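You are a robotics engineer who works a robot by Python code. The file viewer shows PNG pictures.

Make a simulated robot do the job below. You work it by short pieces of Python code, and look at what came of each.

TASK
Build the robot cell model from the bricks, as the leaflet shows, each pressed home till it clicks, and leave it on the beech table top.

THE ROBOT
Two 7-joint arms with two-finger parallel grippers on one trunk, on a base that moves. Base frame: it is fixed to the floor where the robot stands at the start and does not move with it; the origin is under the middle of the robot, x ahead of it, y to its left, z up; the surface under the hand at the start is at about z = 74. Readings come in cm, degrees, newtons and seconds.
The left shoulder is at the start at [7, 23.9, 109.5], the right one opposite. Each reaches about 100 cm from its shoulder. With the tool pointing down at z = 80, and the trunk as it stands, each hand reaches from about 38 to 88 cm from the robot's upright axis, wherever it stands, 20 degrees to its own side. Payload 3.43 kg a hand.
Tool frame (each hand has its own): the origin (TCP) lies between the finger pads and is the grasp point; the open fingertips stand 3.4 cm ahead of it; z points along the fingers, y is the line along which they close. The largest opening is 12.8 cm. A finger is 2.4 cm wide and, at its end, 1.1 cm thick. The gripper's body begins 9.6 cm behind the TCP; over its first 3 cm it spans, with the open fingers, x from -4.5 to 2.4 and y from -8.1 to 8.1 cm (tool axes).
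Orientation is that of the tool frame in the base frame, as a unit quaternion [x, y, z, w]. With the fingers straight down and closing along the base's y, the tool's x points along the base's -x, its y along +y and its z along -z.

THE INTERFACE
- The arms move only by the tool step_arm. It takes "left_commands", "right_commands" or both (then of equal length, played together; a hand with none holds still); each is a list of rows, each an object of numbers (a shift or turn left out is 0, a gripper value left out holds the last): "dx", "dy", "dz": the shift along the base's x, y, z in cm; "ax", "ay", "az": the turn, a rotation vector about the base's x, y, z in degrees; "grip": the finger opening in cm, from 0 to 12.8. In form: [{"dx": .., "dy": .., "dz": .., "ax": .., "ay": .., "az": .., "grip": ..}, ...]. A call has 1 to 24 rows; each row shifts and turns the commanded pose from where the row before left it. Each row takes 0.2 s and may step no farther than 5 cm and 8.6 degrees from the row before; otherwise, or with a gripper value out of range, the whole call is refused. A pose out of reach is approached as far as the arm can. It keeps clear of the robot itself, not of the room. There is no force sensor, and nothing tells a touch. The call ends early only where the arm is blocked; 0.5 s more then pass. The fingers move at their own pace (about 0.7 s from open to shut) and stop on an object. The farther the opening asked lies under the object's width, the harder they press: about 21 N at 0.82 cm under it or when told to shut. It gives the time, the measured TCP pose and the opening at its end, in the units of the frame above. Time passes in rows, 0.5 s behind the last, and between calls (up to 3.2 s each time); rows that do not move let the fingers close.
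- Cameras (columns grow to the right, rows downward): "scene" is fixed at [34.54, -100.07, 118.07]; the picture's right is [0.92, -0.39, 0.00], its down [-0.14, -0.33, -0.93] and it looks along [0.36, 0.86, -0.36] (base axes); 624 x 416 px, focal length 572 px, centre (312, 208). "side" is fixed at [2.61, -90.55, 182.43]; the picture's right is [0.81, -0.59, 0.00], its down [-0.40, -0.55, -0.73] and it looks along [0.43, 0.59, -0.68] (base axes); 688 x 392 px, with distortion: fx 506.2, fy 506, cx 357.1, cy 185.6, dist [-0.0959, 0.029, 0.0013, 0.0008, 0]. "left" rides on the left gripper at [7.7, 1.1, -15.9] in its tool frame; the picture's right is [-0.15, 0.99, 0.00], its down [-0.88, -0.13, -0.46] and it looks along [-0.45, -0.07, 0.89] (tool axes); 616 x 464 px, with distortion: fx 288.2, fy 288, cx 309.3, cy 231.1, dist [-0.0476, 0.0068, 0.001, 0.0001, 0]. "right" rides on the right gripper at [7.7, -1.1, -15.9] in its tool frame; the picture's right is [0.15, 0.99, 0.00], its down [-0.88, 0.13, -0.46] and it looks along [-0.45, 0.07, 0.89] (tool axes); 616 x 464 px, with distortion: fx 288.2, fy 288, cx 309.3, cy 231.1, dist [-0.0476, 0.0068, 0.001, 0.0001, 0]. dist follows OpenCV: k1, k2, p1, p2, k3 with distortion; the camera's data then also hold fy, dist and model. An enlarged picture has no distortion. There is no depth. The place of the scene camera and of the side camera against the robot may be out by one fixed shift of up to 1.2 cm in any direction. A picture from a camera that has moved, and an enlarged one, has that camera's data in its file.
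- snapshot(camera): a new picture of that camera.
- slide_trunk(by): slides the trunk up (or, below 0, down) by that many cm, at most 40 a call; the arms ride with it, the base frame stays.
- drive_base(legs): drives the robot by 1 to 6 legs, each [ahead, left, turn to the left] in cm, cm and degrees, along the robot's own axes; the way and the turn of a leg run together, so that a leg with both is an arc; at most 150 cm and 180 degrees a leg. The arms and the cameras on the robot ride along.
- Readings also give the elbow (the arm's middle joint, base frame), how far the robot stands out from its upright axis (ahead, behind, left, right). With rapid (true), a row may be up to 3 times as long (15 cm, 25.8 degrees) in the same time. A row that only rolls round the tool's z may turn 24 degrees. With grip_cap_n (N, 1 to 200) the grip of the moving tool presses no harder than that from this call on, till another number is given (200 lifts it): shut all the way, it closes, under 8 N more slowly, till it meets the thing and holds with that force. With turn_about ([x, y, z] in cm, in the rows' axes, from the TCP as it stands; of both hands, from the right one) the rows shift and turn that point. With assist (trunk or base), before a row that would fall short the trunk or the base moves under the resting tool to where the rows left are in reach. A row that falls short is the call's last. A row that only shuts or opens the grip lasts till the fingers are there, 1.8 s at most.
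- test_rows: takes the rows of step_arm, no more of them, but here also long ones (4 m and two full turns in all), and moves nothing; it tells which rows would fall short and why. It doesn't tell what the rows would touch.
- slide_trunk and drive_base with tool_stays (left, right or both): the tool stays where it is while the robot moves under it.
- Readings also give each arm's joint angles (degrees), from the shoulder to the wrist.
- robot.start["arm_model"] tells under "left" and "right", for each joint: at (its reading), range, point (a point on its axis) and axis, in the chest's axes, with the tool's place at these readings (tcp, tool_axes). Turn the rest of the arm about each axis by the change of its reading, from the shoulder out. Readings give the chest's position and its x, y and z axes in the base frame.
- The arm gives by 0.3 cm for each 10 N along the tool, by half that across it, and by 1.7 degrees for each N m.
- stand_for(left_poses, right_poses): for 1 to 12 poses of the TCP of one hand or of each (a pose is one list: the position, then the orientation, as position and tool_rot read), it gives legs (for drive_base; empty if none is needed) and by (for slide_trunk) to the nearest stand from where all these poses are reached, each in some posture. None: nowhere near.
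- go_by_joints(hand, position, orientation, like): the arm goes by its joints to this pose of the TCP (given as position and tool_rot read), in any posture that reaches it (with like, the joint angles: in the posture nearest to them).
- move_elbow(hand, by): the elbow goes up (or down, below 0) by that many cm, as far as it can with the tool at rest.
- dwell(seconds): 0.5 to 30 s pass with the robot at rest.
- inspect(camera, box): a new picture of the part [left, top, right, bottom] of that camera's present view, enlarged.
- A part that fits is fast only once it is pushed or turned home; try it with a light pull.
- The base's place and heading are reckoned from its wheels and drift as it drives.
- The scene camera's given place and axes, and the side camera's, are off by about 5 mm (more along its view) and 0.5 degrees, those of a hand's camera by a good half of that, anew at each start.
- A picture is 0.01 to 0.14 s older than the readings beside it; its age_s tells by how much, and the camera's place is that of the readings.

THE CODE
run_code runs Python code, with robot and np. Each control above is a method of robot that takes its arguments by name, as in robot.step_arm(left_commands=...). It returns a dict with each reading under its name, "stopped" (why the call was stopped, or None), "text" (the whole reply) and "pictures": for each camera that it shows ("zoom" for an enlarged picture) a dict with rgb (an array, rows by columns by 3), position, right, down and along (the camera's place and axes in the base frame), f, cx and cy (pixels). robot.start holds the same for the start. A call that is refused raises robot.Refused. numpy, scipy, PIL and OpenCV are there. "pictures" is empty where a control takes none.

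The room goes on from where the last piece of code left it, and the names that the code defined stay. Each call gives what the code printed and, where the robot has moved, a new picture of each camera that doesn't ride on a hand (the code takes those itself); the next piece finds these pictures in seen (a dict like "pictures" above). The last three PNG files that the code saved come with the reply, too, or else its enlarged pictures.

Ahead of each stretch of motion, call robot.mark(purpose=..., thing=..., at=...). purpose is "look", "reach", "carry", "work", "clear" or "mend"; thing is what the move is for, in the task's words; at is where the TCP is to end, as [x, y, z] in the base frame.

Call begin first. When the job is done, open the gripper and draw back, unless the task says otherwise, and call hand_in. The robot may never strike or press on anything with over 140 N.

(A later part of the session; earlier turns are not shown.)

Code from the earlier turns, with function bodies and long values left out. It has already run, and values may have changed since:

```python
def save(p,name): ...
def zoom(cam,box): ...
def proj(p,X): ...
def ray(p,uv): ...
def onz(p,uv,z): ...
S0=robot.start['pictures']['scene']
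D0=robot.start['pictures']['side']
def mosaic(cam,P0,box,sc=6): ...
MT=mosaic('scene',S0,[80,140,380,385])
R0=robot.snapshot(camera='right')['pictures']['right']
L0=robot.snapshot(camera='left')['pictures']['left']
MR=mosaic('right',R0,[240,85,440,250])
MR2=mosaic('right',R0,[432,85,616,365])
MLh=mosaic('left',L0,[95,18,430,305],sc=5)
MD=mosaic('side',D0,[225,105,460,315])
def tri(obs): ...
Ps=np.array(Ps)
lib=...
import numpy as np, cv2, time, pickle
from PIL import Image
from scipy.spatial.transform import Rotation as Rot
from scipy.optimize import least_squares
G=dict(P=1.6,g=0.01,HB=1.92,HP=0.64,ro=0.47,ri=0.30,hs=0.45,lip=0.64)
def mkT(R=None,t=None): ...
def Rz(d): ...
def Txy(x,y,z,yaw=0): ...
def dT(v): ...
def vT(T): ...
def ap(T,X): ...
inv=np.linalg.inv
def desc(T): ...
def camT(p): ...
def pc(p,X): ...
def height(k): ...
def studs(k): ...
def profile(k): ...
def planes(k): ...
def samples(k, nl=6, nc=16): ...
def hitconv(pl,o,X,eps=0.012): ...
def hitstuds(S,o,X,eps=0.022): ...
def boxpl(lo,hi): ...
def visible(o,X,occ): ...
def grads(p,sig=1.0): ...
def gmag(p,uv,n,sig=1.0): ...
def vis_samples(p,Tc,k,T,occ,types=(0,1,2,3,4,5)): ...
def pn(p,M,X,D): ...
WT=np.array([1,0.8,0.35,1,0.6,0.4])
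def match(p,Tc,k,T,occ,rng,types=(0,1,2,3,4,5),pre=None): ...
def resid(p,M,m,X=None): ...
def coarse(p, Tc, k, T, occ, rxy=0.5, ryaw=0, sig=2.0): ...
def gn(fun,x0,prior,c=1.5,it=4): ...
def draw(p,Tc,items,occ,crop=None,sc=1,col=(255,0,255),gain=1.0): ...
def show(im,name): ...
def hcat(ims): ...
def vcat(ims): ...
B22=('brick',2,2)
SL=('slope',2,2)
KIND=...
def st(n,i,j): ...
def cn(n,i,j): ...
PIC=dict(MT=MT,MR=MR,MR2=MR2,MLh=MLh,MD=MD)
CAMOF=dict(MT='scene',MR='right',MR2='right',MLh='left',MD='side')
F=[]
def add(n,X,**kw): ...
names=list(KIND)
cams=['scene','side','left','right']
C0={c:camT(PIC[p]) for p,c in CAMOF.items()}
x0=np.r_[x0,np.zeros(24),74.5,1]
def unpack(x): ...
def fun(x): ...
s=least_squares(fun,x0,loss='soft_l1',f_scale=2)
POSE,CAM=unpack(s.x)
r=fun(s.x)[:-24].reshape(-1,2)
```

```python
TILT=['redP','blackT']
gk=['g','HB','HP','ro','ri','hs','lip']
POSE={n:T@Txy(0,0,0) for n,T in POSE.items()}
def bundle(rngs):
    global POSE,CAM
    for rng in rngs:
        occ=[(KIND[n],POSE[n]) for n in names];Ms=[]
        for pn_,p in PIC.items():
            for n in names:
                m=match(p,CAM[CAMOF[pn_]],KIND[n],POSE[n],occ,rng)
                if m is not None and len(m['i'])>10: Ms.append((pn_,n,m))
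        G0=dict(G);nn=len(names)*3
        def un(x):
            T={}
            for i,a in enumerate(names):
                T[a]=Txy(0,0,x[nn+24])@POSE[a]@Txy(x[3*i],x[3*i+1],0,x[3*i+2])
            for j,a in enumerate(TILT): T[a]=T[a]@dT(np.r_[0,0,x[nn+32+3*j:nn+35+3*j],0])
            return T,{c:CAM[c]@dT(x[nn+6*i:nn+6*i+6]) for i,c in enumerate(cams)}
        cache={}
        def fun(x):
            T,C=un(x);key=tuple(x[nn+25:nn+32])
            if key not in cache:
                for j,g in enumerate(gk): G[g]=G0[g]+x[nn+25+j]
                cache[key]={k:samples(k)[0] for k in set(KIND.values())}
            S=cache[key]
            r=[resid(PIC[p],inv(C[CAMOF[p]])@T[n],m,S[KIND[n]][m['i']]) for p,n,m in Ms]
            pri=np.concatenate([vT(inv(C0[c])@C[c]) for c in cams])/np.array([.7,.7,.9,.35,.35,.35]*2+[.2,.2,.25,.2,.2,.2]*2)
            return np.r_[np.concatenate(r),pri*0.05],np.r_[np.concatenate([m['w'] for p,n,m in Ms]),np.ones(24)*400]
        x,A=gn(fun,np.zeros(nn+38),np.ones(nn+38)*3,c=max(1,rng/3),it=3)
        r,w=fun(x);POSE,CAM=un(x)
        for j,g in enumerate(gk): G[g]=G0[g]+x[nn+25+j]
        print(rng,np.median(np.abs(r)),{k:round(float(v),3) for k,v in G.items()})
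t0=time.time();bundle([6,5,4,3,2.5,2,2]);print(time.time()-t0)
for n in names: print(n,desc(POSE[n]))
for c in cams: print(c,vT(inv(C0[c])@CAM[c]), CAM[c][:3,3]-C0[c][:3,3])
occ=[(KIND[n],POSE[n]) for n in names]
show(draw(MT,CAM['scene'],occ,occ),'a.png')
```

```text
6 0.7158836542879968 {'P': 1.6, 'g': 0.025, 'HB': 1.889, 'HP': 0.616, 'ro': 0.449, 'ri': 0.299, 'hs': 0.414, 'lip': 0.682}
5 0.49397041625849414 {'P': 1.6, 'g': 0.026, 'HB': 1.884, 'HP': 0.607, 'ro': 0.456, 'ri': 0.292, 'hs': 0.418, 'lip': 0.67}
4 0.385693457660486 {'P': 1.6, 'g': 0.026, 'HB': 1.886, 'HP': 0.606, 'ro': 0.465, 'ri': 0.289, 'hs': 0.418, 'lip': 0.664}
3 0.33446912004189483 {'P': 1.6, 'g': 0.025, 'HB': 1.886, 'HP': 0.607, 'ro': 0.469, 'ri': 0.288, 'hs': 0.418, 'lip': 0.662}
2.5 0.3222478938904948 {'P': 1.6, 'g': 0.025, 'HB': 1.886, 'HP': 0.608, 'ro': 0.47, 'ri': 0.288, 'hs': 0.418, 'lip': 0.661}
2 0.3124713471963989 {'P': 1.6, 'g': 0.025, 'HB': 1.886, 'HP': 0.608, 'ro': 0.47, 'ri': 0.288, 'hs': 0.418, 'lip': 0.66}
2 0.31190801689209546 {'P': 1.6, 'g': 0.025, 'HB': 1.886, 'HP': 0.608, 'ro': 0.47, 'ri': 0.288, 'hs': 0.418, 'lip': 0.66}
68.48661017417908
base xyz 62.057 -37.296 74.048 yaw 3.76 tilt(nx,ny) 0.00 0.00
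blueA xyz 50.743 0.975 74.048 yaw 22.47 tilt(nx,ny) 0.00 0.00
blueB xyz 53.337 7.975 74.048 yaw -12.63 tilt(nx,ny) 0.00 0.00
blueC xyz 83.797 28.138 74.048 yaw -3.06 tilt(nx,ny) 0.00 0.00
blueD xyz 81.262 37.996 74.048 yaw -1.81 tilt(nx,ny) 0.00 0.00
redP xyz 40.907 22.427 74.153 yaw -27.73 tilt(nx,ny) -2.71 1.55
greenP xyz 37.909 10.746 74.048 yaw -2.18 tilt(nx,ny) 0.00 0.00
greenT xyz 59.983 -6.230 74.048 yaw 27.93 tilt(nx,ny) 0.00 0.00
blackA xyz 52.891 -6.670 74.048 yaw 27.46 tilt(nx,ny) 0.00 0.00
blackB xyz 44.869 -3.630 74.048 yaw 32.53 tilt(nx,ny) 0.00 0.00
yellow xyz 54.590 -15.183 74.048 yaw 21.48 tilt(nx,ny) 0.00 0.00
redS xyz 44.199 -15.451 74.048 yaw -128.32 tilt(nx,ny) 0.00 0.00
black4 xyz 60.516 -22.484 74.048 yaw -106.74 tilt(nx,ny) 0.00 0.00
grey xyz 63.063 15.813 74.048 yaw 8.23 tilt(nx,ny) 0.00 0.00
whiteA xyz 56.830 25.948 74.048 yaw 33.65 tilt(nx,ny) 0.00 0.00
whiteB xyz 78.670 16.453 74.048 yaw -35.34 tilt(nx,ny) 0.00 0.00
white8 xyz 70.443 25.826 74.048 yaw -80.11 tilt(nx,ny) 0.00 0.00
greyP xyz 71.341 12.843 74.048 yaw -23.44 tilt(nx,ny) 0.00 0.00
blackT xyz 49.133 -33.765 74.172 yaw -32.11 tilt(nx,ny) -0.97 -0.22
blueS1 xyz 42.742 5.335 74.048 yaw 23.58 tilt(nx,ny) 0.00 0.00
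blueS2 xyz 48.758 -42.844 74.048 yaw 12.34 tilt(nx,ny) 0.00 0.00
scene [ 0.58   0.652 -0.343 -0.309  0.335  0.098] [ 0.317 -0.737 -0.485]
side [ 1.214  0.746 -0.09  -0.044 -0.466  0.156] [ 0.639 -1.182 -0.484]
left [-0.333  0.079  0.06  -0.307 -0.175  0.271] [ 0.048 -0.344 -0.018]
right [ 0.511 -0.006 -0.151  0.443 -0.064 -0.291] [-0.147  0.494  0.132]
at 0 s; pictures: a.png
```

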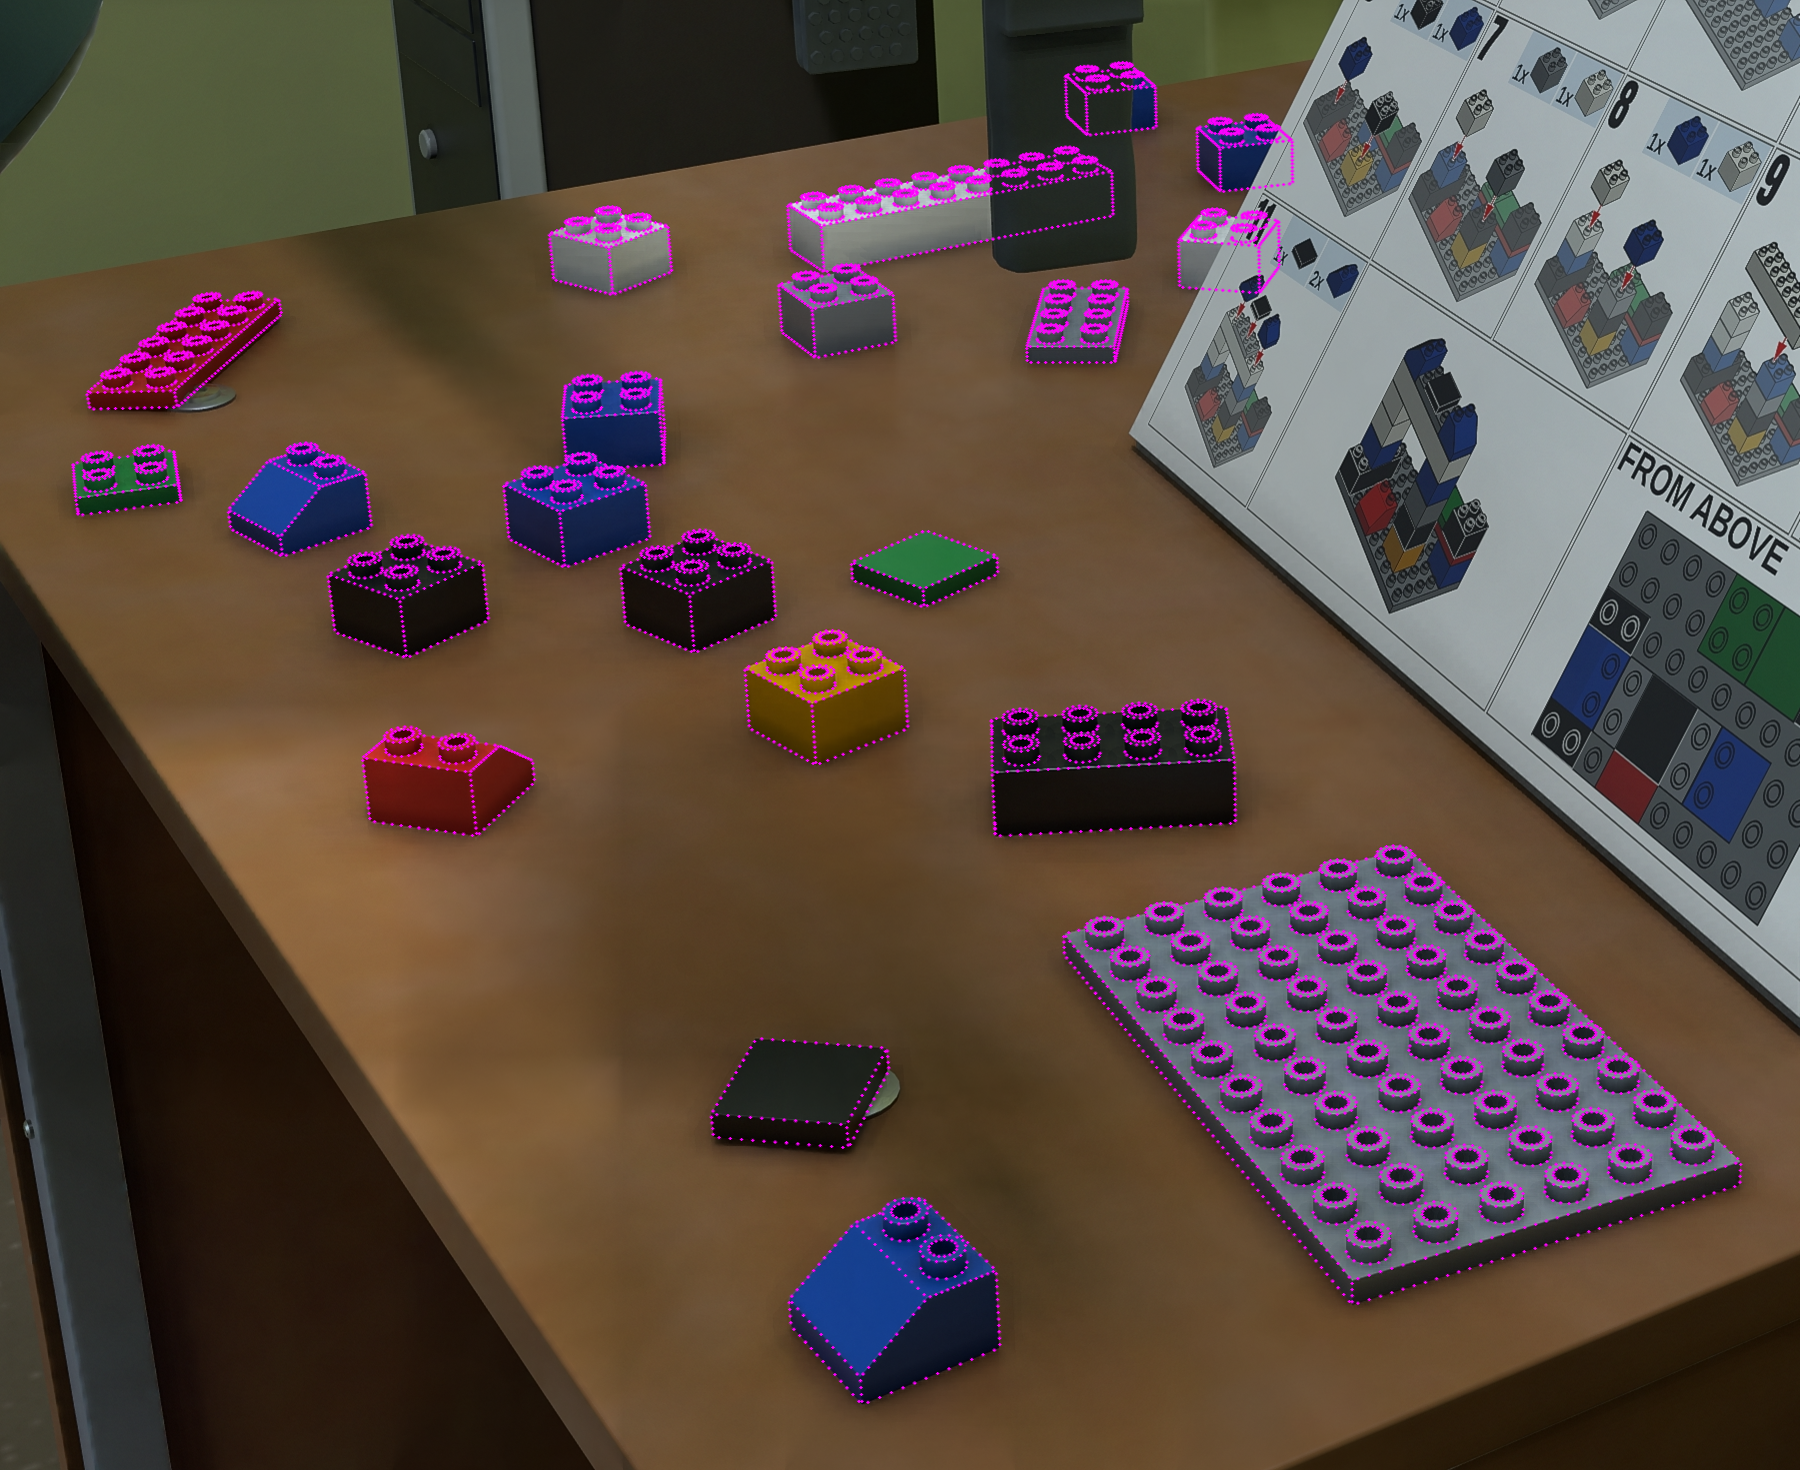

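```python
def poseT(r,h): return mkT(Rot.from_quat(r[h+'_tool_rot']).as_matrix(),r[h+'_position'])
T0={h:poseT(robot.start,h) for h in('left','right')}
HE0={h:inv(T0[h])@C0[h] for h in T0}
print(HE0)
rs=robot.snapshot(camera='right');print(rs.keys(), rs['text']); print(robot.start['right_tool_rot'],robot.start['right_position'])
FR=mosaic('right',R0,[60,165,520,330],sc=4)
FS=mosaic('scene',S0,[170,0,310,200],sc=6)
def dots(p,Tc,X,gain=1.6,col=(255,0,255),r=2):
    im=np.clip(255*(p['rgb']/255.)**(1/gain),0,255).astype(np.uint8)
    for u in pc(p,ap(inv(Tc),X)): cv2.circle(im,(int(u[0]*16),int(u[1]*16)),16*r,col,-1,cv2.LINE_AA,4)
    return im
FX=np.array([[x,s*y,z] for x in(-1.2,1.2) for s in(-1,1) for y in(6.4,7.5) for z in np.arange(3.4,-9,-1.0)])
show(dots(FR,C0['right'],ap(T0['right'],FX)),'a.png')
show(dots(FS,CAM['scene'],ap(T0['right'],FX)),'b.png')
```

```text
{'left': array([[ -0.145,  -0.881,  -0.451,   7.732],
       [  0.989,  -0.13 ,  -0.065,   1.26 ],
       [ -0.001,  -0.455,   0.89 , -15.865],
       [  0.   ,   0.   ,   0.   ,   1.   ]]), 'right': array([[  0.145,  -0.88 ,  -0.453,   7.582],
       [  0.989,   0.129,   0.066,  -1.3  ],
       [ -0.   ,  -0.458,   0.889, -16.045],
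       [  0.   ,   0.   ,   0.   ,   1.   ]])}
dict_keys(['stopped', 'text', 'taken', 'pictures']) taken
[0.0, 1.0, 0.0, -0.001] [52.33, -38.82, 101.29]
at 0 s; pictures: a.png, b.png
```

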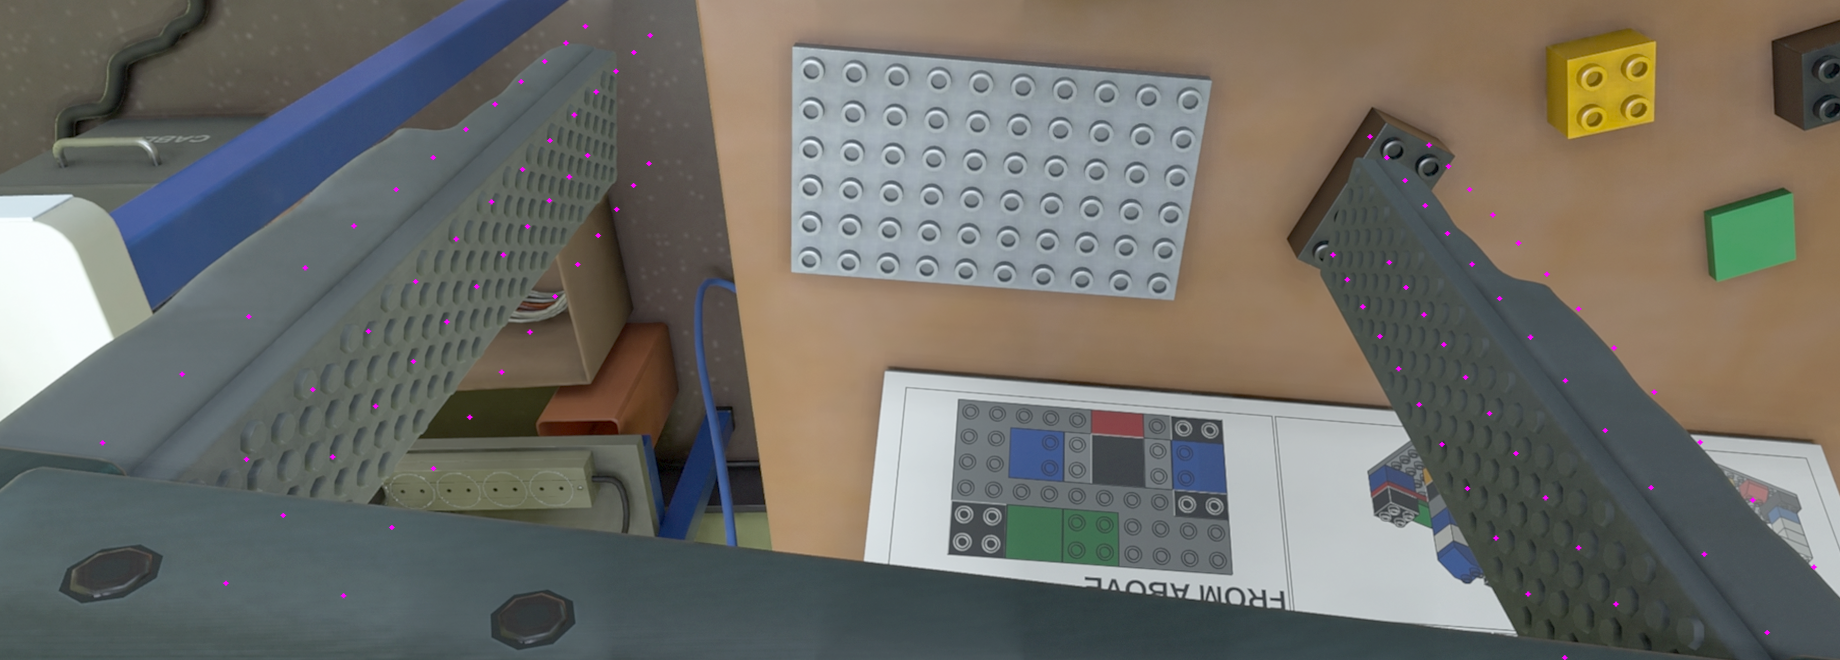

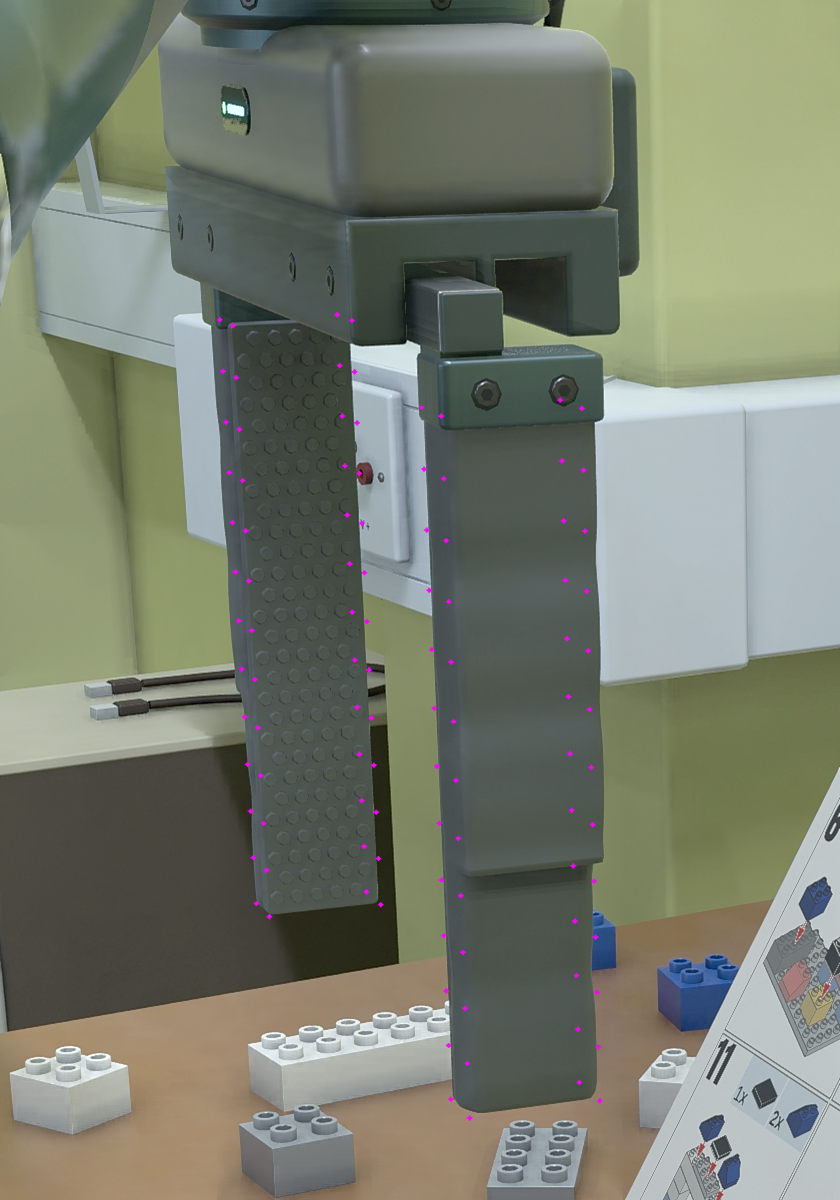

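```python
def fixcam(p,Tc):
    q={k:v for k,v in p.items()};q.update(position=Tc[:3,3],right=Tc[:3,0],down=Tc[:3,1],along=Tc[:3,2]);return q
Sc=fixcam(S0,CAM['scene']);Dc=fixcam(D0,CAM['side']);Rc=fixcam(R0,CAM['right']);Lc=fixcam(L0,CAM['left'])
print('table',onz(Dc,np.array([[195,186],[340,101],[392,372.]]),74.05),onz(Rc,np.array([[223,71],[615,67],[252,303.]]),74.05),onz(Sc,np.array([[55,194],[573,265.]]),74.05))
print('leaflet',tri([(Sc,(260+451/6,70+43/6)),(Dc,(395,99))]),tri([(Sc,(260+1343/6,70+296/6)),(Dc,(511,173))]),onz(Sc,np.array([[260+731/6,70+1460/6],[260+52/6,70+868/6]]),74.05))
z1=zoom('side',[90,230,330,392]);z2=zoom('right',[340,0,616,120]);z3=zoom('left',[130,0,340,100])
show(vcat([z1['rgb'],z2['rgb']]),'a.png');show(z3['rgb'],'b.png')
def toolT(x,y,z,yaw): return mkT(Rz(yaw)@np.diag([-1.,1,-1]),[x,y,z])
def pl(T): return [float(v) for v in np.r_[T[:3,3],Rot.from_matrix(T[:3,:3]).as_quat()]]
pts=[toolT(81.3,38,78.2,0),toolT(83.8,28.1,78.2,0),toolT(65.6,-43.5,80,0),toolT(65.6,-43.5,80,90),toolT(37.9,10.7,77.5,0),toolT(48.8,-42.8,78,12),toolT(60.5,-41,92,90)]
print(robot.stand_for(right_poses=[pl(T) for T in pts])['text'])
print(robot.stand_for(left_poses=[pl(T) for T in pts])['text'])
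print(robot.stand_for(left_poses=[pl(T) for T in pts[:2]+[toolT(60.2,-31,82,0),toolT(60.8,-40.6,86,0)]])['text'])
```

```text
table [[ 29.236  32.57   74.05 ]
 [ 93.2    44.382  74.05 ]
 [ 40.613 -52.374  74.05 ]] [[ 44.197 -51.517  74.05 ]
 [ 34.929   1.174  74.05 ]
 [ 83.339 -45.164  74.05 ]] [[ 29.734  31.677  74.05 ]
 [108.539 -39.84   74.05 ]]
leaflet (array([ 84.395,   2.293, 100.546]), [array([ 0.3, -0.2]), array([-0.2,  0.1])]) (array([ 86.879, -39.443, 100.444]), [array([ 0.1, -0.1]), array([-0.1,  0. ])]) [[ 71.773 -40.354  74.05 ]
 [ 69.372   1.299  74.05 ]]
legs: [[0.0, 0.0, 90.0]]
by: 20.0
legs: [[0.0, 0.0, -60.0]]
by: 20.0
legs: [[0.0, 0.0, -60.0]]
by: 0.0
at 0 s; pictures: scene, side, a.png, b.png
```

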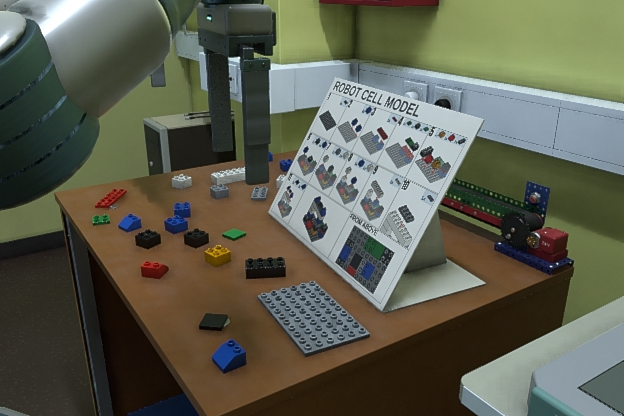

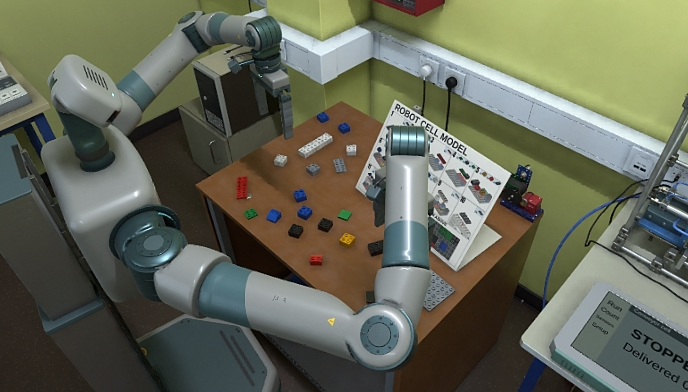

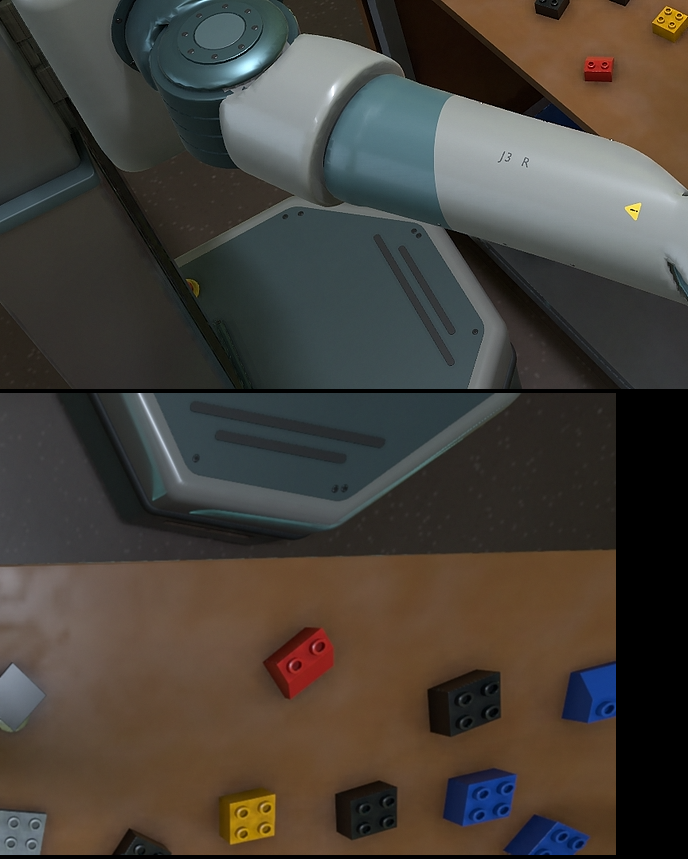

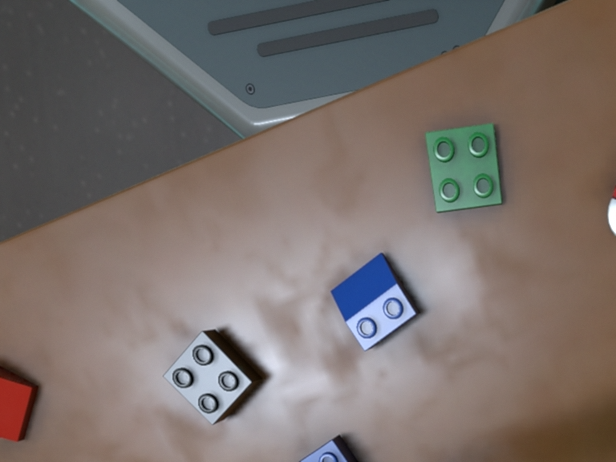

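```python
z1c=fixcam(z1,CAM['side']);z2c=fixcam(z2,CAM['right']);z3c=fixcam(z3,CAM['left'])
print(tri([(z1c,(475,331)),(z2c,(196,458-392)),(z3c,(250,89))]))
print(tri([(z1c,(417,233)),(z2c,(340,489-392))]))
zb=tri([(z1c,(417,233)),(z2c,(340,489-392))])[0][2]
print(onz(z1c,np.array([[176,262],[300,197],[440,220],[505,328],[485,385.]]),zb))
print(onz(z2c,np.array([[160,515-392],[335,530-392],[520,395-392],[100,395-392.]]),zb-3))
for z_ in (0,10,15,20): print(z_,onz(z1c,np.array([[480,243],[627,385.]]),z_))
a=zoom('scene',[0,180,354,416]);b=zoom('side',[170,170,430,392])
show(vcat([np.clip(255*(a['rgb']/255.)**0.5,0,255).astype(np.uint8),np.clip(255*(b['rgb']/255.)**0.5,0,255).astype(np.uint8)]),'a.png')
AM=robot.start['arm_model']
def fk(h,q,full=False):
    m=AM[h];T=np.eye(4);P=[]
    for i in range(7):
        a=np.array(m['axis'][i]);a=a/np.linalg.norm(a);p=np.array(m['point'][i]);P.append(ap(T,p))
        R=Rot.from_rotvec(a*np.radians(q[i]-m['at'][i])).as_matrix();T=T@mkT(R,p-R@p)
    U,_,V=np.linalg.svd(np.array(m['tool_axes']).T)
    T=T@mkT(U@V,m['tcp'])
    return (T,np.array(P)) if full else T
def chestT(r):
    U,_,V=np.linalg.svd(np.array(r['chest axes']).T);return mkT(U@V,r['chest position'])
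print(desc(chestT(robot.start)@fk('right',robot.start['right_joint angles'])))
```

```text
(array([ 23.12 , -10.268,  26.082]), [array([0.3, 0.5]), array([ 0.9, -0.1]), array([-0.2,  0.3])])
(array([23.462,  8.864, 25.949]), [array([0.1, 0.1]), array([ 0.2, -0. ])])
[[ -7.578  25.71   25.949]
 [ 11.586  25.363  25.949]
 [ 27.285   8.825  25.949]
 [ 26.785 -12.224  25.949]
 [ 20.567 -17.771  25.949]]
[[ 29.048 -12.012  22.949]
 [ 27.182  11.825  22.949]
 [ 10.383  28.125  22.949]
 [ 18.095 -23.328  22.949]]
0 [[ 34.848  17.295   0.   ]
 [ 41.681 -18.831   0.   ]]
10 [[ 33.111  11.302  10.   ]
 [ 39.569 -22.838  10.   ]]
15 [[ 32.243   8.306  15.   ]
 [ 38.513 -24.841  15.   ]]
20 [[ 31.375   5.31   20.   ]
 [ 37.457 -26.844  20.   ]]
xyz 52.018 -38.662 101.515 yaw -179.98 tilt(nx,ny) -0.18 0.02
at 0 s; pictures: a.png
```

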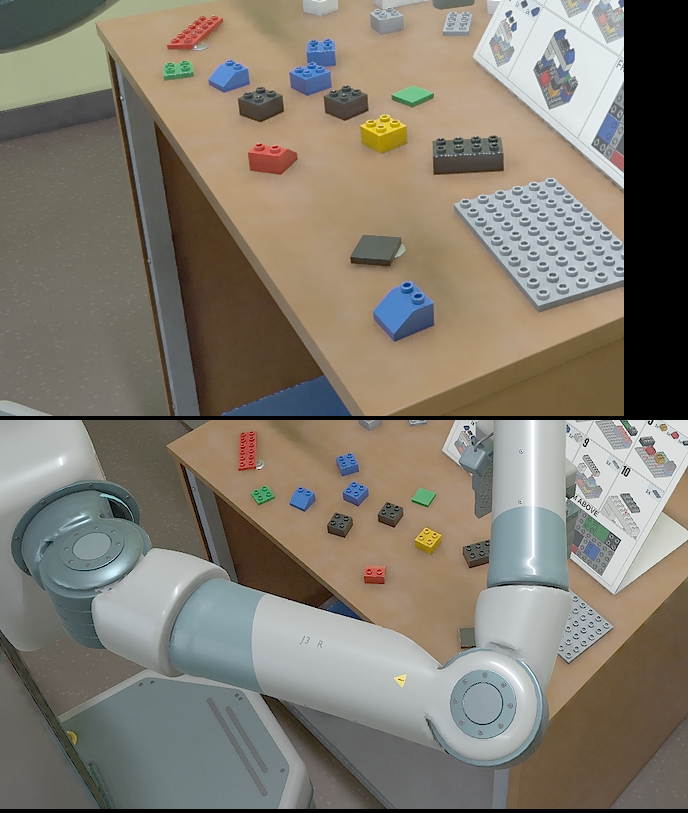

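```python
print('PC',tri([(Sc,(146,119)),(Dc,(193,63))]),tri([(Sc,(160,128)),(Dc,(222,80))]))
print('duct',tri([(Sc,(297,64)),(Dc,(322,56))]))
print('far table',onz(Dc,np.array([[50,108],[2,60.]]),74),'white table',onz(Dc,np.array([[521,345],[640,182.]]),78),tri([(Sc,(463,378)),(Dc,(522,343))]))
# model layout in the plate's frame: rows along x (0 = front), columns along -y (0 = left)
def cell(c,r,z,yaw=0): return Txy((r-2.5)*1.6,(4.5-c)*1.6,z,yaw)
HB,HP=1.92,0.64
LAY=dict(blueA=cell(8.5,4.5,HP),blueB=cell(4.5,4.5,HP),redP=cell(6.5,4.5,HP+HB),greenP=cell(4.5,4.5,2*HP+HB),greenT=cell(6.5,4.5,2*HP+HB),blackA=cell(8.5,4.5,2*HP+HB),
 yellow=cell(6.5,1.5,HP),redS=cell(3.5,0.5,HP,0),black4=cell(0.5,1.5,HP,90),blackB=cell(6.5,1.5,HP+HB),blueC=cell(0.5,1.5,HP+HB),grey=cell(6.5,1.5,HP+2*HB),whiteA=cell(0.5,1.5,HP+2*HB),
 blueD=cell(6.5,1.5,HP+3*HB),whiteB=cell(0.5,1.5,HP+3*HB),white8=cell(3.5,1.5,HP+4*HB),greyP=cell(3.5,1.5,HP+5*HB),blackT=cell(3.5,1.5,2*HP+5*HB),blueS1=cell(0.5,1.5,HP+5*HB,-90),blueS2=cell(6.5,1.5,HP+5*HB,90))
def yawof(T): return np.degrees(np.arctan2(T[1,0],T[0,0]))
def reach_ok(h,Ts,stand,dz):
    Bm=inv(Txy(stand[0],stand[1],dz,stand[2]))
    r=robot.stand_for(**{h+'_poses':[pl(Bm@T) for T in Ts]})
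    return r.get('legs')==[] and abs(r.get('by') or 0)<0.1
def grasp(n,psi,up=0): T=POSE[n];return toolT(T[0,3],T[1,3],T[2,3]+3.4+0.1+up,psi)
crit=dict(greenP=grasp('greenP',-92),blueS1=grasp('blueS1',-156,0.6),redP=grasp('redP',-117.7),blueD=grasp('blueD',-92,.7),blueC=grasp('blueC',-93,.7),blueDup=grasp('blueD',-92,6),blackB=grasp('blackB',-57,.7),plate=toolT(65.6,-43.5,79,-86))
t0=time.time()
for stand in [(-1.7,10,45),(-2.5,15,40),(-1.7,10,55),(-3.4,20,35)]:
    for dz in (0,8,14):
        print(stand,dz,[k for k,T in crit.items() if not reach_ok('right',[T],stand,dz)],round(time.time()-t0))
```

```text
PC (array([ 60.68 , 112.099,  71.698]), [array([-0.5,  0.3]), array([ 0.3, -0.3])]) (array([62.252, 85.003, 74.64 ]), [array([ 1.9, -1.2]), array([-1.3,  1.2])])
duct (array([89.365, 43.424, 96.71 ]), [array([-11.9,   5. ]), array([ 8.6, -4.6])])
far table [[ -0.372 110.781  74.   ]
 [-11.231 169.009  74.   ]] white table [[ 66.819 -66.354  78.   ]
 [139.594 -52.016  78.   ]] (array([ 63.283, -67.961,  85.148]), [array([-2.8,  1.2]), array([ 1.1, -0.6])])
(-1.7, 10, 45) 0 ['greenP', 'blueS1', 'blueD', 'blueC', 'blueDup', 'blackB'] 3
(-1.7, 10, 45) 8 ['greenP', 'blueS1', 'blueD', 'blueC', 'blueDup', 'blackB', 'plate'] 6
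(-1.7, 10, 45) 14 ['blueD', 'blueC', 'blueDup', 'plate'] 9
(-2.5, 15, 40) 0 ['greenP', 'blueS1', 'blueD', 'blueC', 'blueDup', 'blackB', 'plate'] 12
(-2.5, 15, 40) 8 ['greenP', 'blueS1', 'blueD', 'blueC', 'blueDup', 'plate'] 14
(-2.5, 15, 40) 14 ['blueD', 'blueC', 'blueDup', 'plate'] 17
(-1.7, 10, 55) 0 ['greenP', 'blueS1', 'redP', 'blueD', 'blueC', 'blueDup', 'blackB', 'plate'] 20
(-1.7, 10, 55) 8 ['greenP', 'blueS1', 'blueD', 'blueC', 'blueDup', 'blackB', 'plate'] 22
(-1.7, 10, 55) 14 ['greenP', 'blueS1', 'blueD', 'blueC', 'blueDup', 'plate'] 25
(-3.4, 20, 35) 0 ['greenP', 'blueS1', 'blueD', 'blueC', 'blueDup', 'blackB', 'plate'] 28
(-3.4, 20, 35) 8 ['greenP', 'blueS1', 'blueD', 'blueC', 'blueDup', 'plate'] 32
(-3.4, 20, 35) 14 ['blueD', 'blueC', 'blueDup', 'plate'] 35
at 0 s; pictures: scene, side
```

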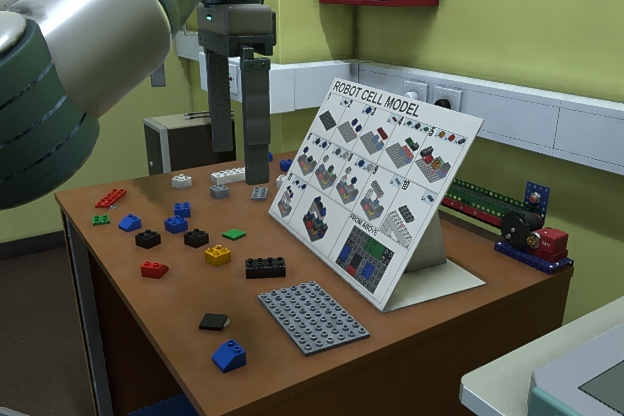

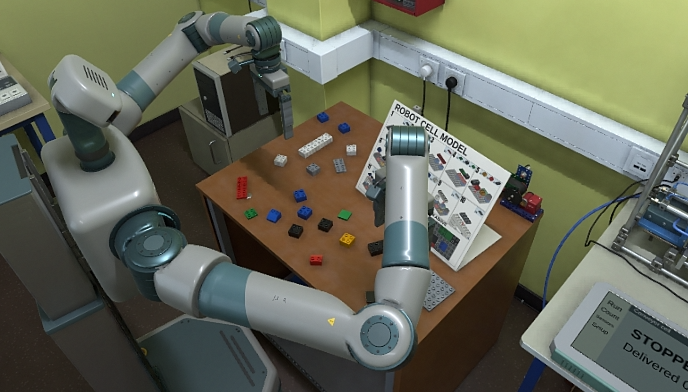

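```python
def fkfast(h):
    m=AM[h];ax=np.array(m['axis']);ax/=np.linalg.norm(ax,axis=1,keepdims=True);pt=np.array(m['point']);at=np.array(m['at'])
    U,_,V=np.linalg.svd(np.array(m['tool_axes']).T);Tt=mkT(U@V,m['tcp'])
    def f(q):
        Rs=Rot.from_rotvec(ax*np.radians(q-at)[:,None]).as_matrix();R=np.eye(3);t=np.zeros(3);P=[];A=[]
        for i in range(7):
            P.append(R@pt[i]+t);A.append(R@ax[i]);t=R@(pt[i]-Rs[i]@pt[i])+t;R=R@Rs[i]
        return mkT(R,t)@Tt,np.array(P),np.array(A)
    return f
FK={h:fkfast(h) for h in AM}
def ik(h,Tc,q0,it=60,cen=0.05):
    rg=np.array(AM[h]['range']);q=np.array(q0,float);mid=rg.mean(1);half=(rg[:,1]-rg[:,0])/2
    for k in range(it):
        T,P,A=FK[h](q);e=np.r_[Tc[:3,3]-T[:3,3],30*Rot.from_matrix(Tc[:3,:3]@T[:3,:3].T).as_rotvec()]
        J=np.vstack([np.cross(A,T[:3,3]-P).T,30*A.T])*np.pi/180
        Ji=J.T@inv(J@J.T+1e-4*np.eye(6));dq=Ji@e
        if k<it-10: dq+=(np.eye(7)-Ji@J)@(-cen*100*((q-mid)/half)**7)
        q=np.clip(q+dq*min(1,15/max(1e-9,np.abs(dq).max())),rg[:,0],rg[:,1])
    return q,np.linalg.norm(e),np.minimum(q-rg[:,0],rg[:,1]-q).min()
qs={h:np.array(robot.start[h+'_joint angles']) for h in AM}
for j4 in (2,10,20,30,40,135,144):
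    q=qs['right'].copy();q[3]=j4;T,P,A=FK['right'](q);print(j4,np.linalg.norm(P[5]-P[1]))
CH0=chestT(robot.start)
for stand,dz in [((0,0,0),0),((-1.7,10,45),0),((-1.7,10,45),12),((-1,8,55),12)]:
    print(stand,dz)
    for k,T in crit.items():
        q,e,mg=ik('right',inv(Txy(stand[0],stand[1],dz,stand[2])@CH0)@T,qs['right']);print('  ',k,q.round(0),round(e,2),round(mg))
# reach test straight ahead
def rows_to(Ta,Tb):
    d=Tb[:3,3]-Ta[:3,3];a=np.degrees(Rot.from_matrix(Tb[:3,:3]@Ta[:3,:3].T).as_rotvec())
    return dict(dx=float(d[0]),dy=float(d[1]),dz=float(d[2]),ax=float(a[0]),ay=float(a[1]),az=float(a[2]))
for x in (76,79,81,83):
    print(x,robot.test_rows(right_commands=[rows_to(T0['right'],toolT(x,-24,78.2,-90))])['text'])
```

```text
2 76.59734510752048
10 76.77787297812303
20 76.48506891370022
30 75.61857705255329
40 74.18528585460376
135 36.32151273677001
144 31.11049422253155
(0, 0, 0) 0
   greenP [ 84.   0. -98. 115. -99.  85.  28.] 0.0 23
   blueS1 [ 84.   9. -96. 116. -99.  86.  83.] 0.0 28
   redP [ 83. -14. -96.  92. -97.  86.  44.] 0.0 9
   blueD [  83.  -23.  -82.    3. -107.   85.  -46.] 33.25 0
   blueC [  83.  -23.  -81.    2. -107.   84.  -52.] 23.89 0
   blueDup [  88.  -23.  -81.    2. -104.   88.  -46.] 32.76 0
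   blackB [ 84.  22. -96. 122. -99.  86. -23.] 0.0 22
   plate [ 78.  54. -82.  82. -97.  88. -66.] 0.0 27
(-1.7, 10, 45) 0
   greenP [  67.   67.  -87.  144. -111.   91.   47.] 11.0 0
   blueS1 [  66.   87.  -88.  144. -113.   80. -172.] 56.83 0
   redP [  76.   51.  -90.  141. -104.   90.   73.] 0.0 3
   blueD [ 81.  31. -80.  44. -99.  88. -30.] 0.0 27
   blueC [ 79.  44. -80.  56. -98.  88. -31.] 0.0 27
   blueDup [ 86.  32. -82.  46. -96.  91. -29.] 0.0 24
   blackB [  56.  104.  -83.  144. -110.   72.  -25.] 8.19 0
   plate [ 74. 121. -99.  83. -78.  69. -90.] 0.0 26
(-1.7, 10, 45) 12
   greenP [  44.   63.  -87.  144. -133.   87.   41.] 1.95 0
   blueS1 [ 140.   58. -147.  141. -110.   18. -172.] 57.91 0
   redP [  56.   49.  -88.  132. -122.   88.   66.] 0.0 12
   blueD [  71.   24.  -76.   30. -104.   78.  -38.] 0.0 28
   blueC [  68.   39.  -76.   46. -102.   79.  -36.] 0.0 36
   blueDup [  75.   28.  -78.   39. -102.   83.  -33.] 0.0 32
   blackB [  41.   92.  -91.  143. -133.   61.  -15.] 0.0 1
   plate [  71.  112. -119.   76.  -68.   48.  -95.] 0.0 28
(-1, 8, 55) 12
   greenP [  38.   70.  -87.  144. -138.   83.   50.] 5.56 0
   blueS1 [  65.   85. -119.  144. -143.   65. -172.] 44.2 0
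   redP [  51.   58.  -85.  137. -125.   86.   72.] 0.0 7
   blueD [  68.   42.  -75.   48. -102.   79.  -28.] 0.0 36
   blueC [  64.   54.  -75.   58. -100.   77.  -29.] 0.0 38
   blueDup [  72.   45.  -77.   54. -101.   83.  -25.] 0.0 32
   blackB [  42.   99. -103.  144. -144.   54.   -3.] 2.19 0
   plate [  89.  129. -123.   78.  -81.   58.  -94.] 0.0 18
76 every row is in reach
79 every row is in reach
81 every row is in reach
83 every row is in reach
at 0 s; pictures: scene, side
```

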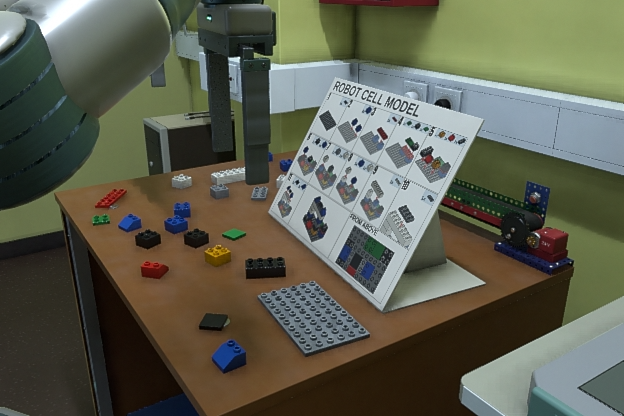

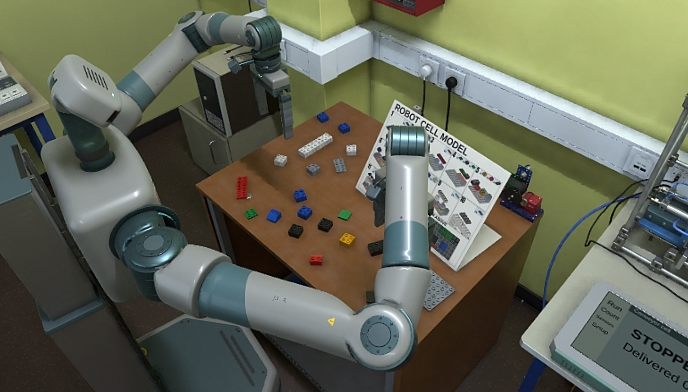

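```python
lib2=r'''
HB,HP=1.92,0.64
def toolT(x,y,z,yaw): return mkT(Rz(yaw)@np.diag([-1.,1,-1]),[x,y,z])
FLIP=np.diag([-1.,1,-1])
def psiof(T,near=-90):
    a=np.degrees(np.arctan2(-T[0,1]-T[1,0],T[1,1]-T[0,0]));return (a-near+180)%360-180+near
def up(T,d): return Txy(0,0,d)@T
def tdesc(T):
    n=-T[:3,2];return 'xyz %.3f %.3f %.3f psi %.2f tilt %.2f %.2f'%(*T[:3,3],psiof(T),np.degrees(n[0]),np.degrees(n[1]))
def sstep(u): u=np.clip(u,0,1);return u*u*(3-2*u)
def plan(Ta,Tb,via=(),rad=4.0,turn=(0,1),near=(-90,-90),vmax=4.4,acc=1.3,v0=0.5,v1=0.35,grip=None,gspan=(0.2,0.7)):
    """smooth path from Ta to Tb through via positions (corners rounded); returns poses, one a row"""
    W=[Ta[:3,3]]+[np.array(v,float) for v in via]+[Tb[:3,3]];P=[W[0]]
    for i in range(1,len(W)-1):
        a=W[i-1]-W[i];b=W[i+1]-W[i];la=np.linalg.norm(a);lb=np.linalg.norm(b);r=rad[i-1] if hasattr(rad,'__len__') else rad
        ra,rb=r if hasattr(r,'__len__') else (r,r)
        A=W[i]+a/la*min(ra,la*(1 if i==1 else .5));B=W[i]+b/lb*min(rb,lb*(1 if i==len(W)-2 else .5))
        P+=[(1-u)**2*A+2*u*(1-u)*W[i]+u*u*B for u in np.linspace(0,1,30)]
    P=np.array(P+[W[-1]]);s=np.r_[0,np.cumsum(np.linalg.norm(np.diff(P,axis=0),axis=1)+1e-9)];L=s[-1]
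    S=np.linspace(0,L,800);P=np.c_[[np.interp(S,s,P[:,k]) for k in range(3)]].T
    pa,pb=psiof(Ta,near[0]),psiof(Tb,near[1])
    ta=Rot.from_matrix(Ta[:3,:3]@(Rz(pa)@FLIP).T).as_rotvec();tb=Rot.from_matrix(Tb[:3,:3]@(Rz(pb)@FLIP).T).as_rotvec()
    s0=turn[0] if turn!=(0,1) else 0;s1=L-turn[1] if turn!=(0,1) else L
    u=np.clip((S-s0)/max(s1-s0,1e-9),0,1);u=0.6*u+0.4*sstep(u)
    ang=(abs(pb-pa)+np.degrees(np.linalg.norm(ta-tb)))*u
    c=np.r_[0,np.cumsum(np.maximum(np.diff(S),np.diff(ang)*vmax/8.0))];C=c[-1]
    cc=np.linspace(0,C,2000);v=np.minimum(vmax,np.minimum(np.sqrt(v0**2+2*acc*cc),np.sqrt(v1**2+2*acc*(C-cc))))
    t=np.r_[0,np.cumsum(np.diff(cc)/(0.5*(v[1:]+v[:-1])))];N=max(1,int(np.ceil(t[-1])))
    idx=np.interp(np.interp(np.linspace(0,t[-1],N+1)[1:],t,cc),c,np.arange(800));out=[]
    for i in idx:
        p=[np.interp(i,np.arange(800),P[:,k]) for k in range(3)];w=np.interp(i,np.arange(800),u)
        out.append(mkT(Rot.from_rotvec(ta+(tb-ta)*w).as_matrix()@Rz(pa+(pb-pa)*w)@FLIP,p))
    out[-1]=Tb.copy();return out
def torows(T,Ts,grips=None):
    rows=[]
    for i,Tn in enumerate(Ts):
        r=rows_to(T,Tn);T=Tn
        if grips is not None and grips[i] is not None: r['grip']=float(grips[i])
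        rows.append(r)
    return rows
LOG=[]
def note(r):
    global RD
    RD=r;LOG.append({k:v for k,v in r.items() if k not in('pictures','text')})
    if r['stopped']: print('STOPPED',r['stopped'],r['text'])
def go(Ts,grips=None,left=None,quiet=False,**kw):
    """Ts: commanded poses of the right tool (robot frame)"""
    rows=torows(CMD['right'],Ts,grips);lrows=None
    if left is not None: lrows=torows(CMD['left'],left)
    for a in range(0,len(rows),24):
        k=dict(right_commands=rows[a:a+24])
        if lrows: k['left_commands']=lrows[a:a+24]
        r=robot.step_arm(**k,**kw);note(r);CMD['right']=Ts[min(a+24,len(Ts))-1].copy()
        if lrows: CMD['left']=left[min(a+24,len(Ts))-1].copy()
        if r['stopped']: raise RuntimeError('stopped')
    if not quiet: state()
    return r
def state():
    T=poseT(RD,'right');e=T[:3,3]-CMD['right'][:3,3];a=np.degrees(Rot.from_matrix(T[:3,:3]@CMD['right'][:3,:3].T).as_rotvec())
    print('t %.1f'%RD['clock'],tdesc(T),'| meas-cmd',e.round(2),a.round(2),'w',RD['right_width'],'q',np.round(RD['right_joint angles']).astype(int))
def test(Ts,left=None):
    rows=torows(CMD['right'],Ts)
    if len(rows)>24:
        j=np.unique(np.linspace(0,len(Ts)-1,24).round().astype(int));rows=torows(CMD['right'],[Ts[i] for i in j])
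    k=dict(right_commands=rows)
    if left is not None: k['left_commands']=torows(CMD['left'],left)
    return robot.test_rows(**k)['text']
def handocc(Tt,w):
    o=[(boxpl([-4.6,-8.3,-15],[2.5,8.3,-9.4]),Tt)]
    for s in(-1,1):
        for th,z0,z1 in((1.22,-0.8,3.5),(1.75,-9.6,-0.4)):
            y=sorted([s*(w/2-0.06),s*(w/2+th)]);o.append((boxpl([-1.32,y[0],z0],[1.32,y[1],z1]),Tt))
    return o
def allocc(skip=()): return [(KIND[n],POSE[n]) for n in names if n not in skip]
def toolW(r=None): return CAL['A']@poseT(r or RD,'right')
def camW(Cg): return CAL['A']@Cg@CAL['X']
def corners(n,T=None):
    k=KIND[n];T=POSE[n] if T is None else T
    return ap(T,np.array([[a*k[1]*.8,b*k[2]*.8,c] for a in(-1,1) for b in(-1,1) for c in(0,height(k)+.4)]))
def look(cam,Xw,marg=6,smax=6):
    P0={'scene':S0,'side':D0,'right':R0}[cam];H,W=P0['rgb'].shape[:2]
    Tc=camW(poseT(RD,'right')@HE0['right']) if cam=='right' else CAM[cam]
    uv=proj(fixcam(P0,Tc),Xw);lo=uv.min(0)-marg;hi=uv.max(0)+marg
    if cam=='right': hi[1]=min(hi[1],305);lo=np.maximum(lo,0)
    s=max(1.01,min(smax,W/(hi[0]-lo[0]),H/max(1,hi[1]-lo[1])));bw,bh=W/s,H/s;c=(lo+hi)/2
    l=np.clip(c[0]-bw/2,0,W-bw);t=np.clip(c[1]-bh/2,0,H-bh)
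    p=zoom(cam,[l,t,l+bw,t+bh]);p['cam']=cam;return p
def solve(pics,cams_,groups,csig=None,extra=(),rngs=(6,4,3,2,2),verbose=True,types=(0,1,2,3,4,5)):
    """cams_: dict cam -> pose (updated copy returned); groups: list of (names, frame, sigma6), POSE is updated; csig: prior of the right camera or None"""
    cams_=dict(cams_);P0={n:POSE[n].copy() for g in groups for n in g[0]};C00=cams_.get('right')
    free=[g for g in groups if g[2] is not None];nx=6*len(free)+(6 if csig is not None else 0)
    prior=np.maximum(np.concatenate([g[2] for g in free]+([csig] if csig is not None else [])),1e-5)/0.35*0.35;x=np.zeros(nx)
    piv=dT(np.r_[0,0,21,0,0,0])
    def un(x):
        T=dict(P0);C=dict(cams_)
        for i,g in enumerate(free):
            D=g[1]@dT(x[6*i:6*i+6])@inv(g[1])
            for n in g[0]: T[n]=D@P0[n]
        if csig is not None: C['right']=C00@piv@dT(x[-6:])@inv(piv)
        return T,C
    for rng in rngs:
        T,C=un(x);POSE.update(T);occ=allocc()+list(extra);Ms=[]
        for p in pics:
            for n in P0:
                m=match(p,C[p['cam']],KIND[n],T[n],occ,rng,types)
                if m is not None and len(m['i'])>3: Ms.append((p,n,m))
        if not Ms: print('nothing seen');return C
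        w=np.concatenate([m['w'] for p,n,m in Ms])
        def fun(x):
            T,C=un(x);Ci={c:inv(v) for c,v in C.items()}
            return np.concatenate([resid(p,Ci[p['cam']]@T[n],m) for p,n,m in Ms]),w*0.5
        x,A=gn(fun,x,prior,c=max(1,rng/2.5),it=3)
    T,C=un(x);POSE.update(T);r=fun(x)[0]
    if verbose:
        o=0;txt=[]
        for p in pics:
            n_=sum(len(m['i']) for q,n,m in Ms if q is p);N_=sum(m['N'] for q,n,m in Ms if q is p)
            if n_: txt.append('%s %d/%d med %.2f'%(p['cam'],(np.abs(r[o:o+n_])<1).sum(),N_,np.median(np.abs(r[o:o+n_]))))
            o+=n_
        print('  fit',x.round(3),txt)
    return C
def snapcam(p,Tc,ns,extra=(),r=0.5):
    # coarse: shift the camera so that the named parts fall on their edges
    occ=allocc()+list(extra);U=[];Nn=[];Xs=[];Ws=[]
    for n in ns:
        i,X,D,Y=vis_samples(p,Tc,KIND[n],POSE[n],occ)
        if len(i): u,nn=pn(p,inv(Tc)@POSE[n],X,D);Nn.append(nn);Xs.append(ap(POSE[n],X));Ws.append(WT[Y])
    if not Xs: return np.zeros(3)
    Xs=np.vstack(Xs);Nn=np.vstack(Nn);Ws=np.concatenate(Ws);j=np.random.RandomState(0).permutation(len(Xs))[:500];Xs,Nn,Ws=Xs[j],Nn[j],Ws[j]
    ppc=p['f']/np.median(ap(inv(Tc),Xs)[:,2]);step=max(1.5/ppc,r/16);g=np.arange(-r,r+1e-6,step);S=np.array([[a,b,0] for a in g for b in g])
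    sc=(np.sqrt(gmag(p,pc(p,ap(inv(Tc),Xs[None]+S[:,None])),np.repeat(Nn[None],len(S),0),max(1.0,round(step*ppc*0.7))))*Ws).mean(1)
    return S[sc.argmax()]
def over(pics,C,ns,extra=(),name='a.png',gain=1.4,cols=2,dots=True):
    occ=allocc()+list(extra)
    ims=[draw(p,C[p['cam']],[(KIND[n],POSE[n]) for n in ns],occ,gain=gain) if dots else np.clip(255*(p['rgb']/255.)**(1/gain),0,255).astype(np.uint8) for p in pics]
    show(vcat([hcat(ims[i:i+cols]) for i in range(0,len(ims),cols)]),name)
'''
open('lib2.py','w').write(lib2);exec(lib2)
RD=robot.start;CMD={h:T0[h].copy() for h in T0}
CAL=dict(A=np.eye(4),X=inv(C0['right'])@CAM['right'])
POSE0={n:T.copy() for n,T in POSE.items()}
Tg=grasp('blueA',yawof(POSE['blueA'])-90,0.7);Th=up(Tg,3.2)
Ts=plan(CMD['right'],Th,via=[Th[:3,3]+[0,-6,7]],rad=[(20,9)])
print(len(Ts),np.array([np.r_[T[:3,3],psiof(T)] for T in Ts]).round(1))
Lp=toolT(42,52,103.7,25)
Ls=plan(CMD['left'],Lp,near=(0,0));Ls+=[Ls[-1]]*(len(Ts)-len(Ls));print(len(Ls))
print(test(Ts,Ls))
seq=[Th,toolT(65.6,-43.5,80,-86),toolT(50,-10,86,-100),toolT(40.9,22.4,84,-117.7),toolT(40.9,22.4,77.5,-117.7),toolT(37.9,10.7,77.5,-92)]
print(robot.test_rows(right_commands=torows(CMD['right'],seq),left_commands=torows(CMD['left'],[Lp]*len(seq)))['text'])
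```

```text
13 [[ 52.3 -37.8 100.9  -1.1]
 [ 52.2 -35.5 100.   -3.7]
 [ 52.  -32.   98.7  -8.5]
 [ 51.8 -27.9  97.1 -15.1]
 [ 51.6 -23.8  95.6 -22.4]
 [ 51.4 -19.7  94.  -30.2]
 [ 51.3 -15.7  92.2 -38.1]
 [ 51.1 -11.7  90.4 -45.9]
 [ 50.9  -7.9  88.3 -53.1]
 [ 50.8  -4.2  86.  -59.6]
 [ 50.8  -1.3  83.8 -64.2]
 [ 50.7   0.3  82.2 -66.6]
 [ 50.7   1.   81.4 -67.5]]
13
every row is in reach
every row is in reach
at 0 s; pictures: scene, side
```

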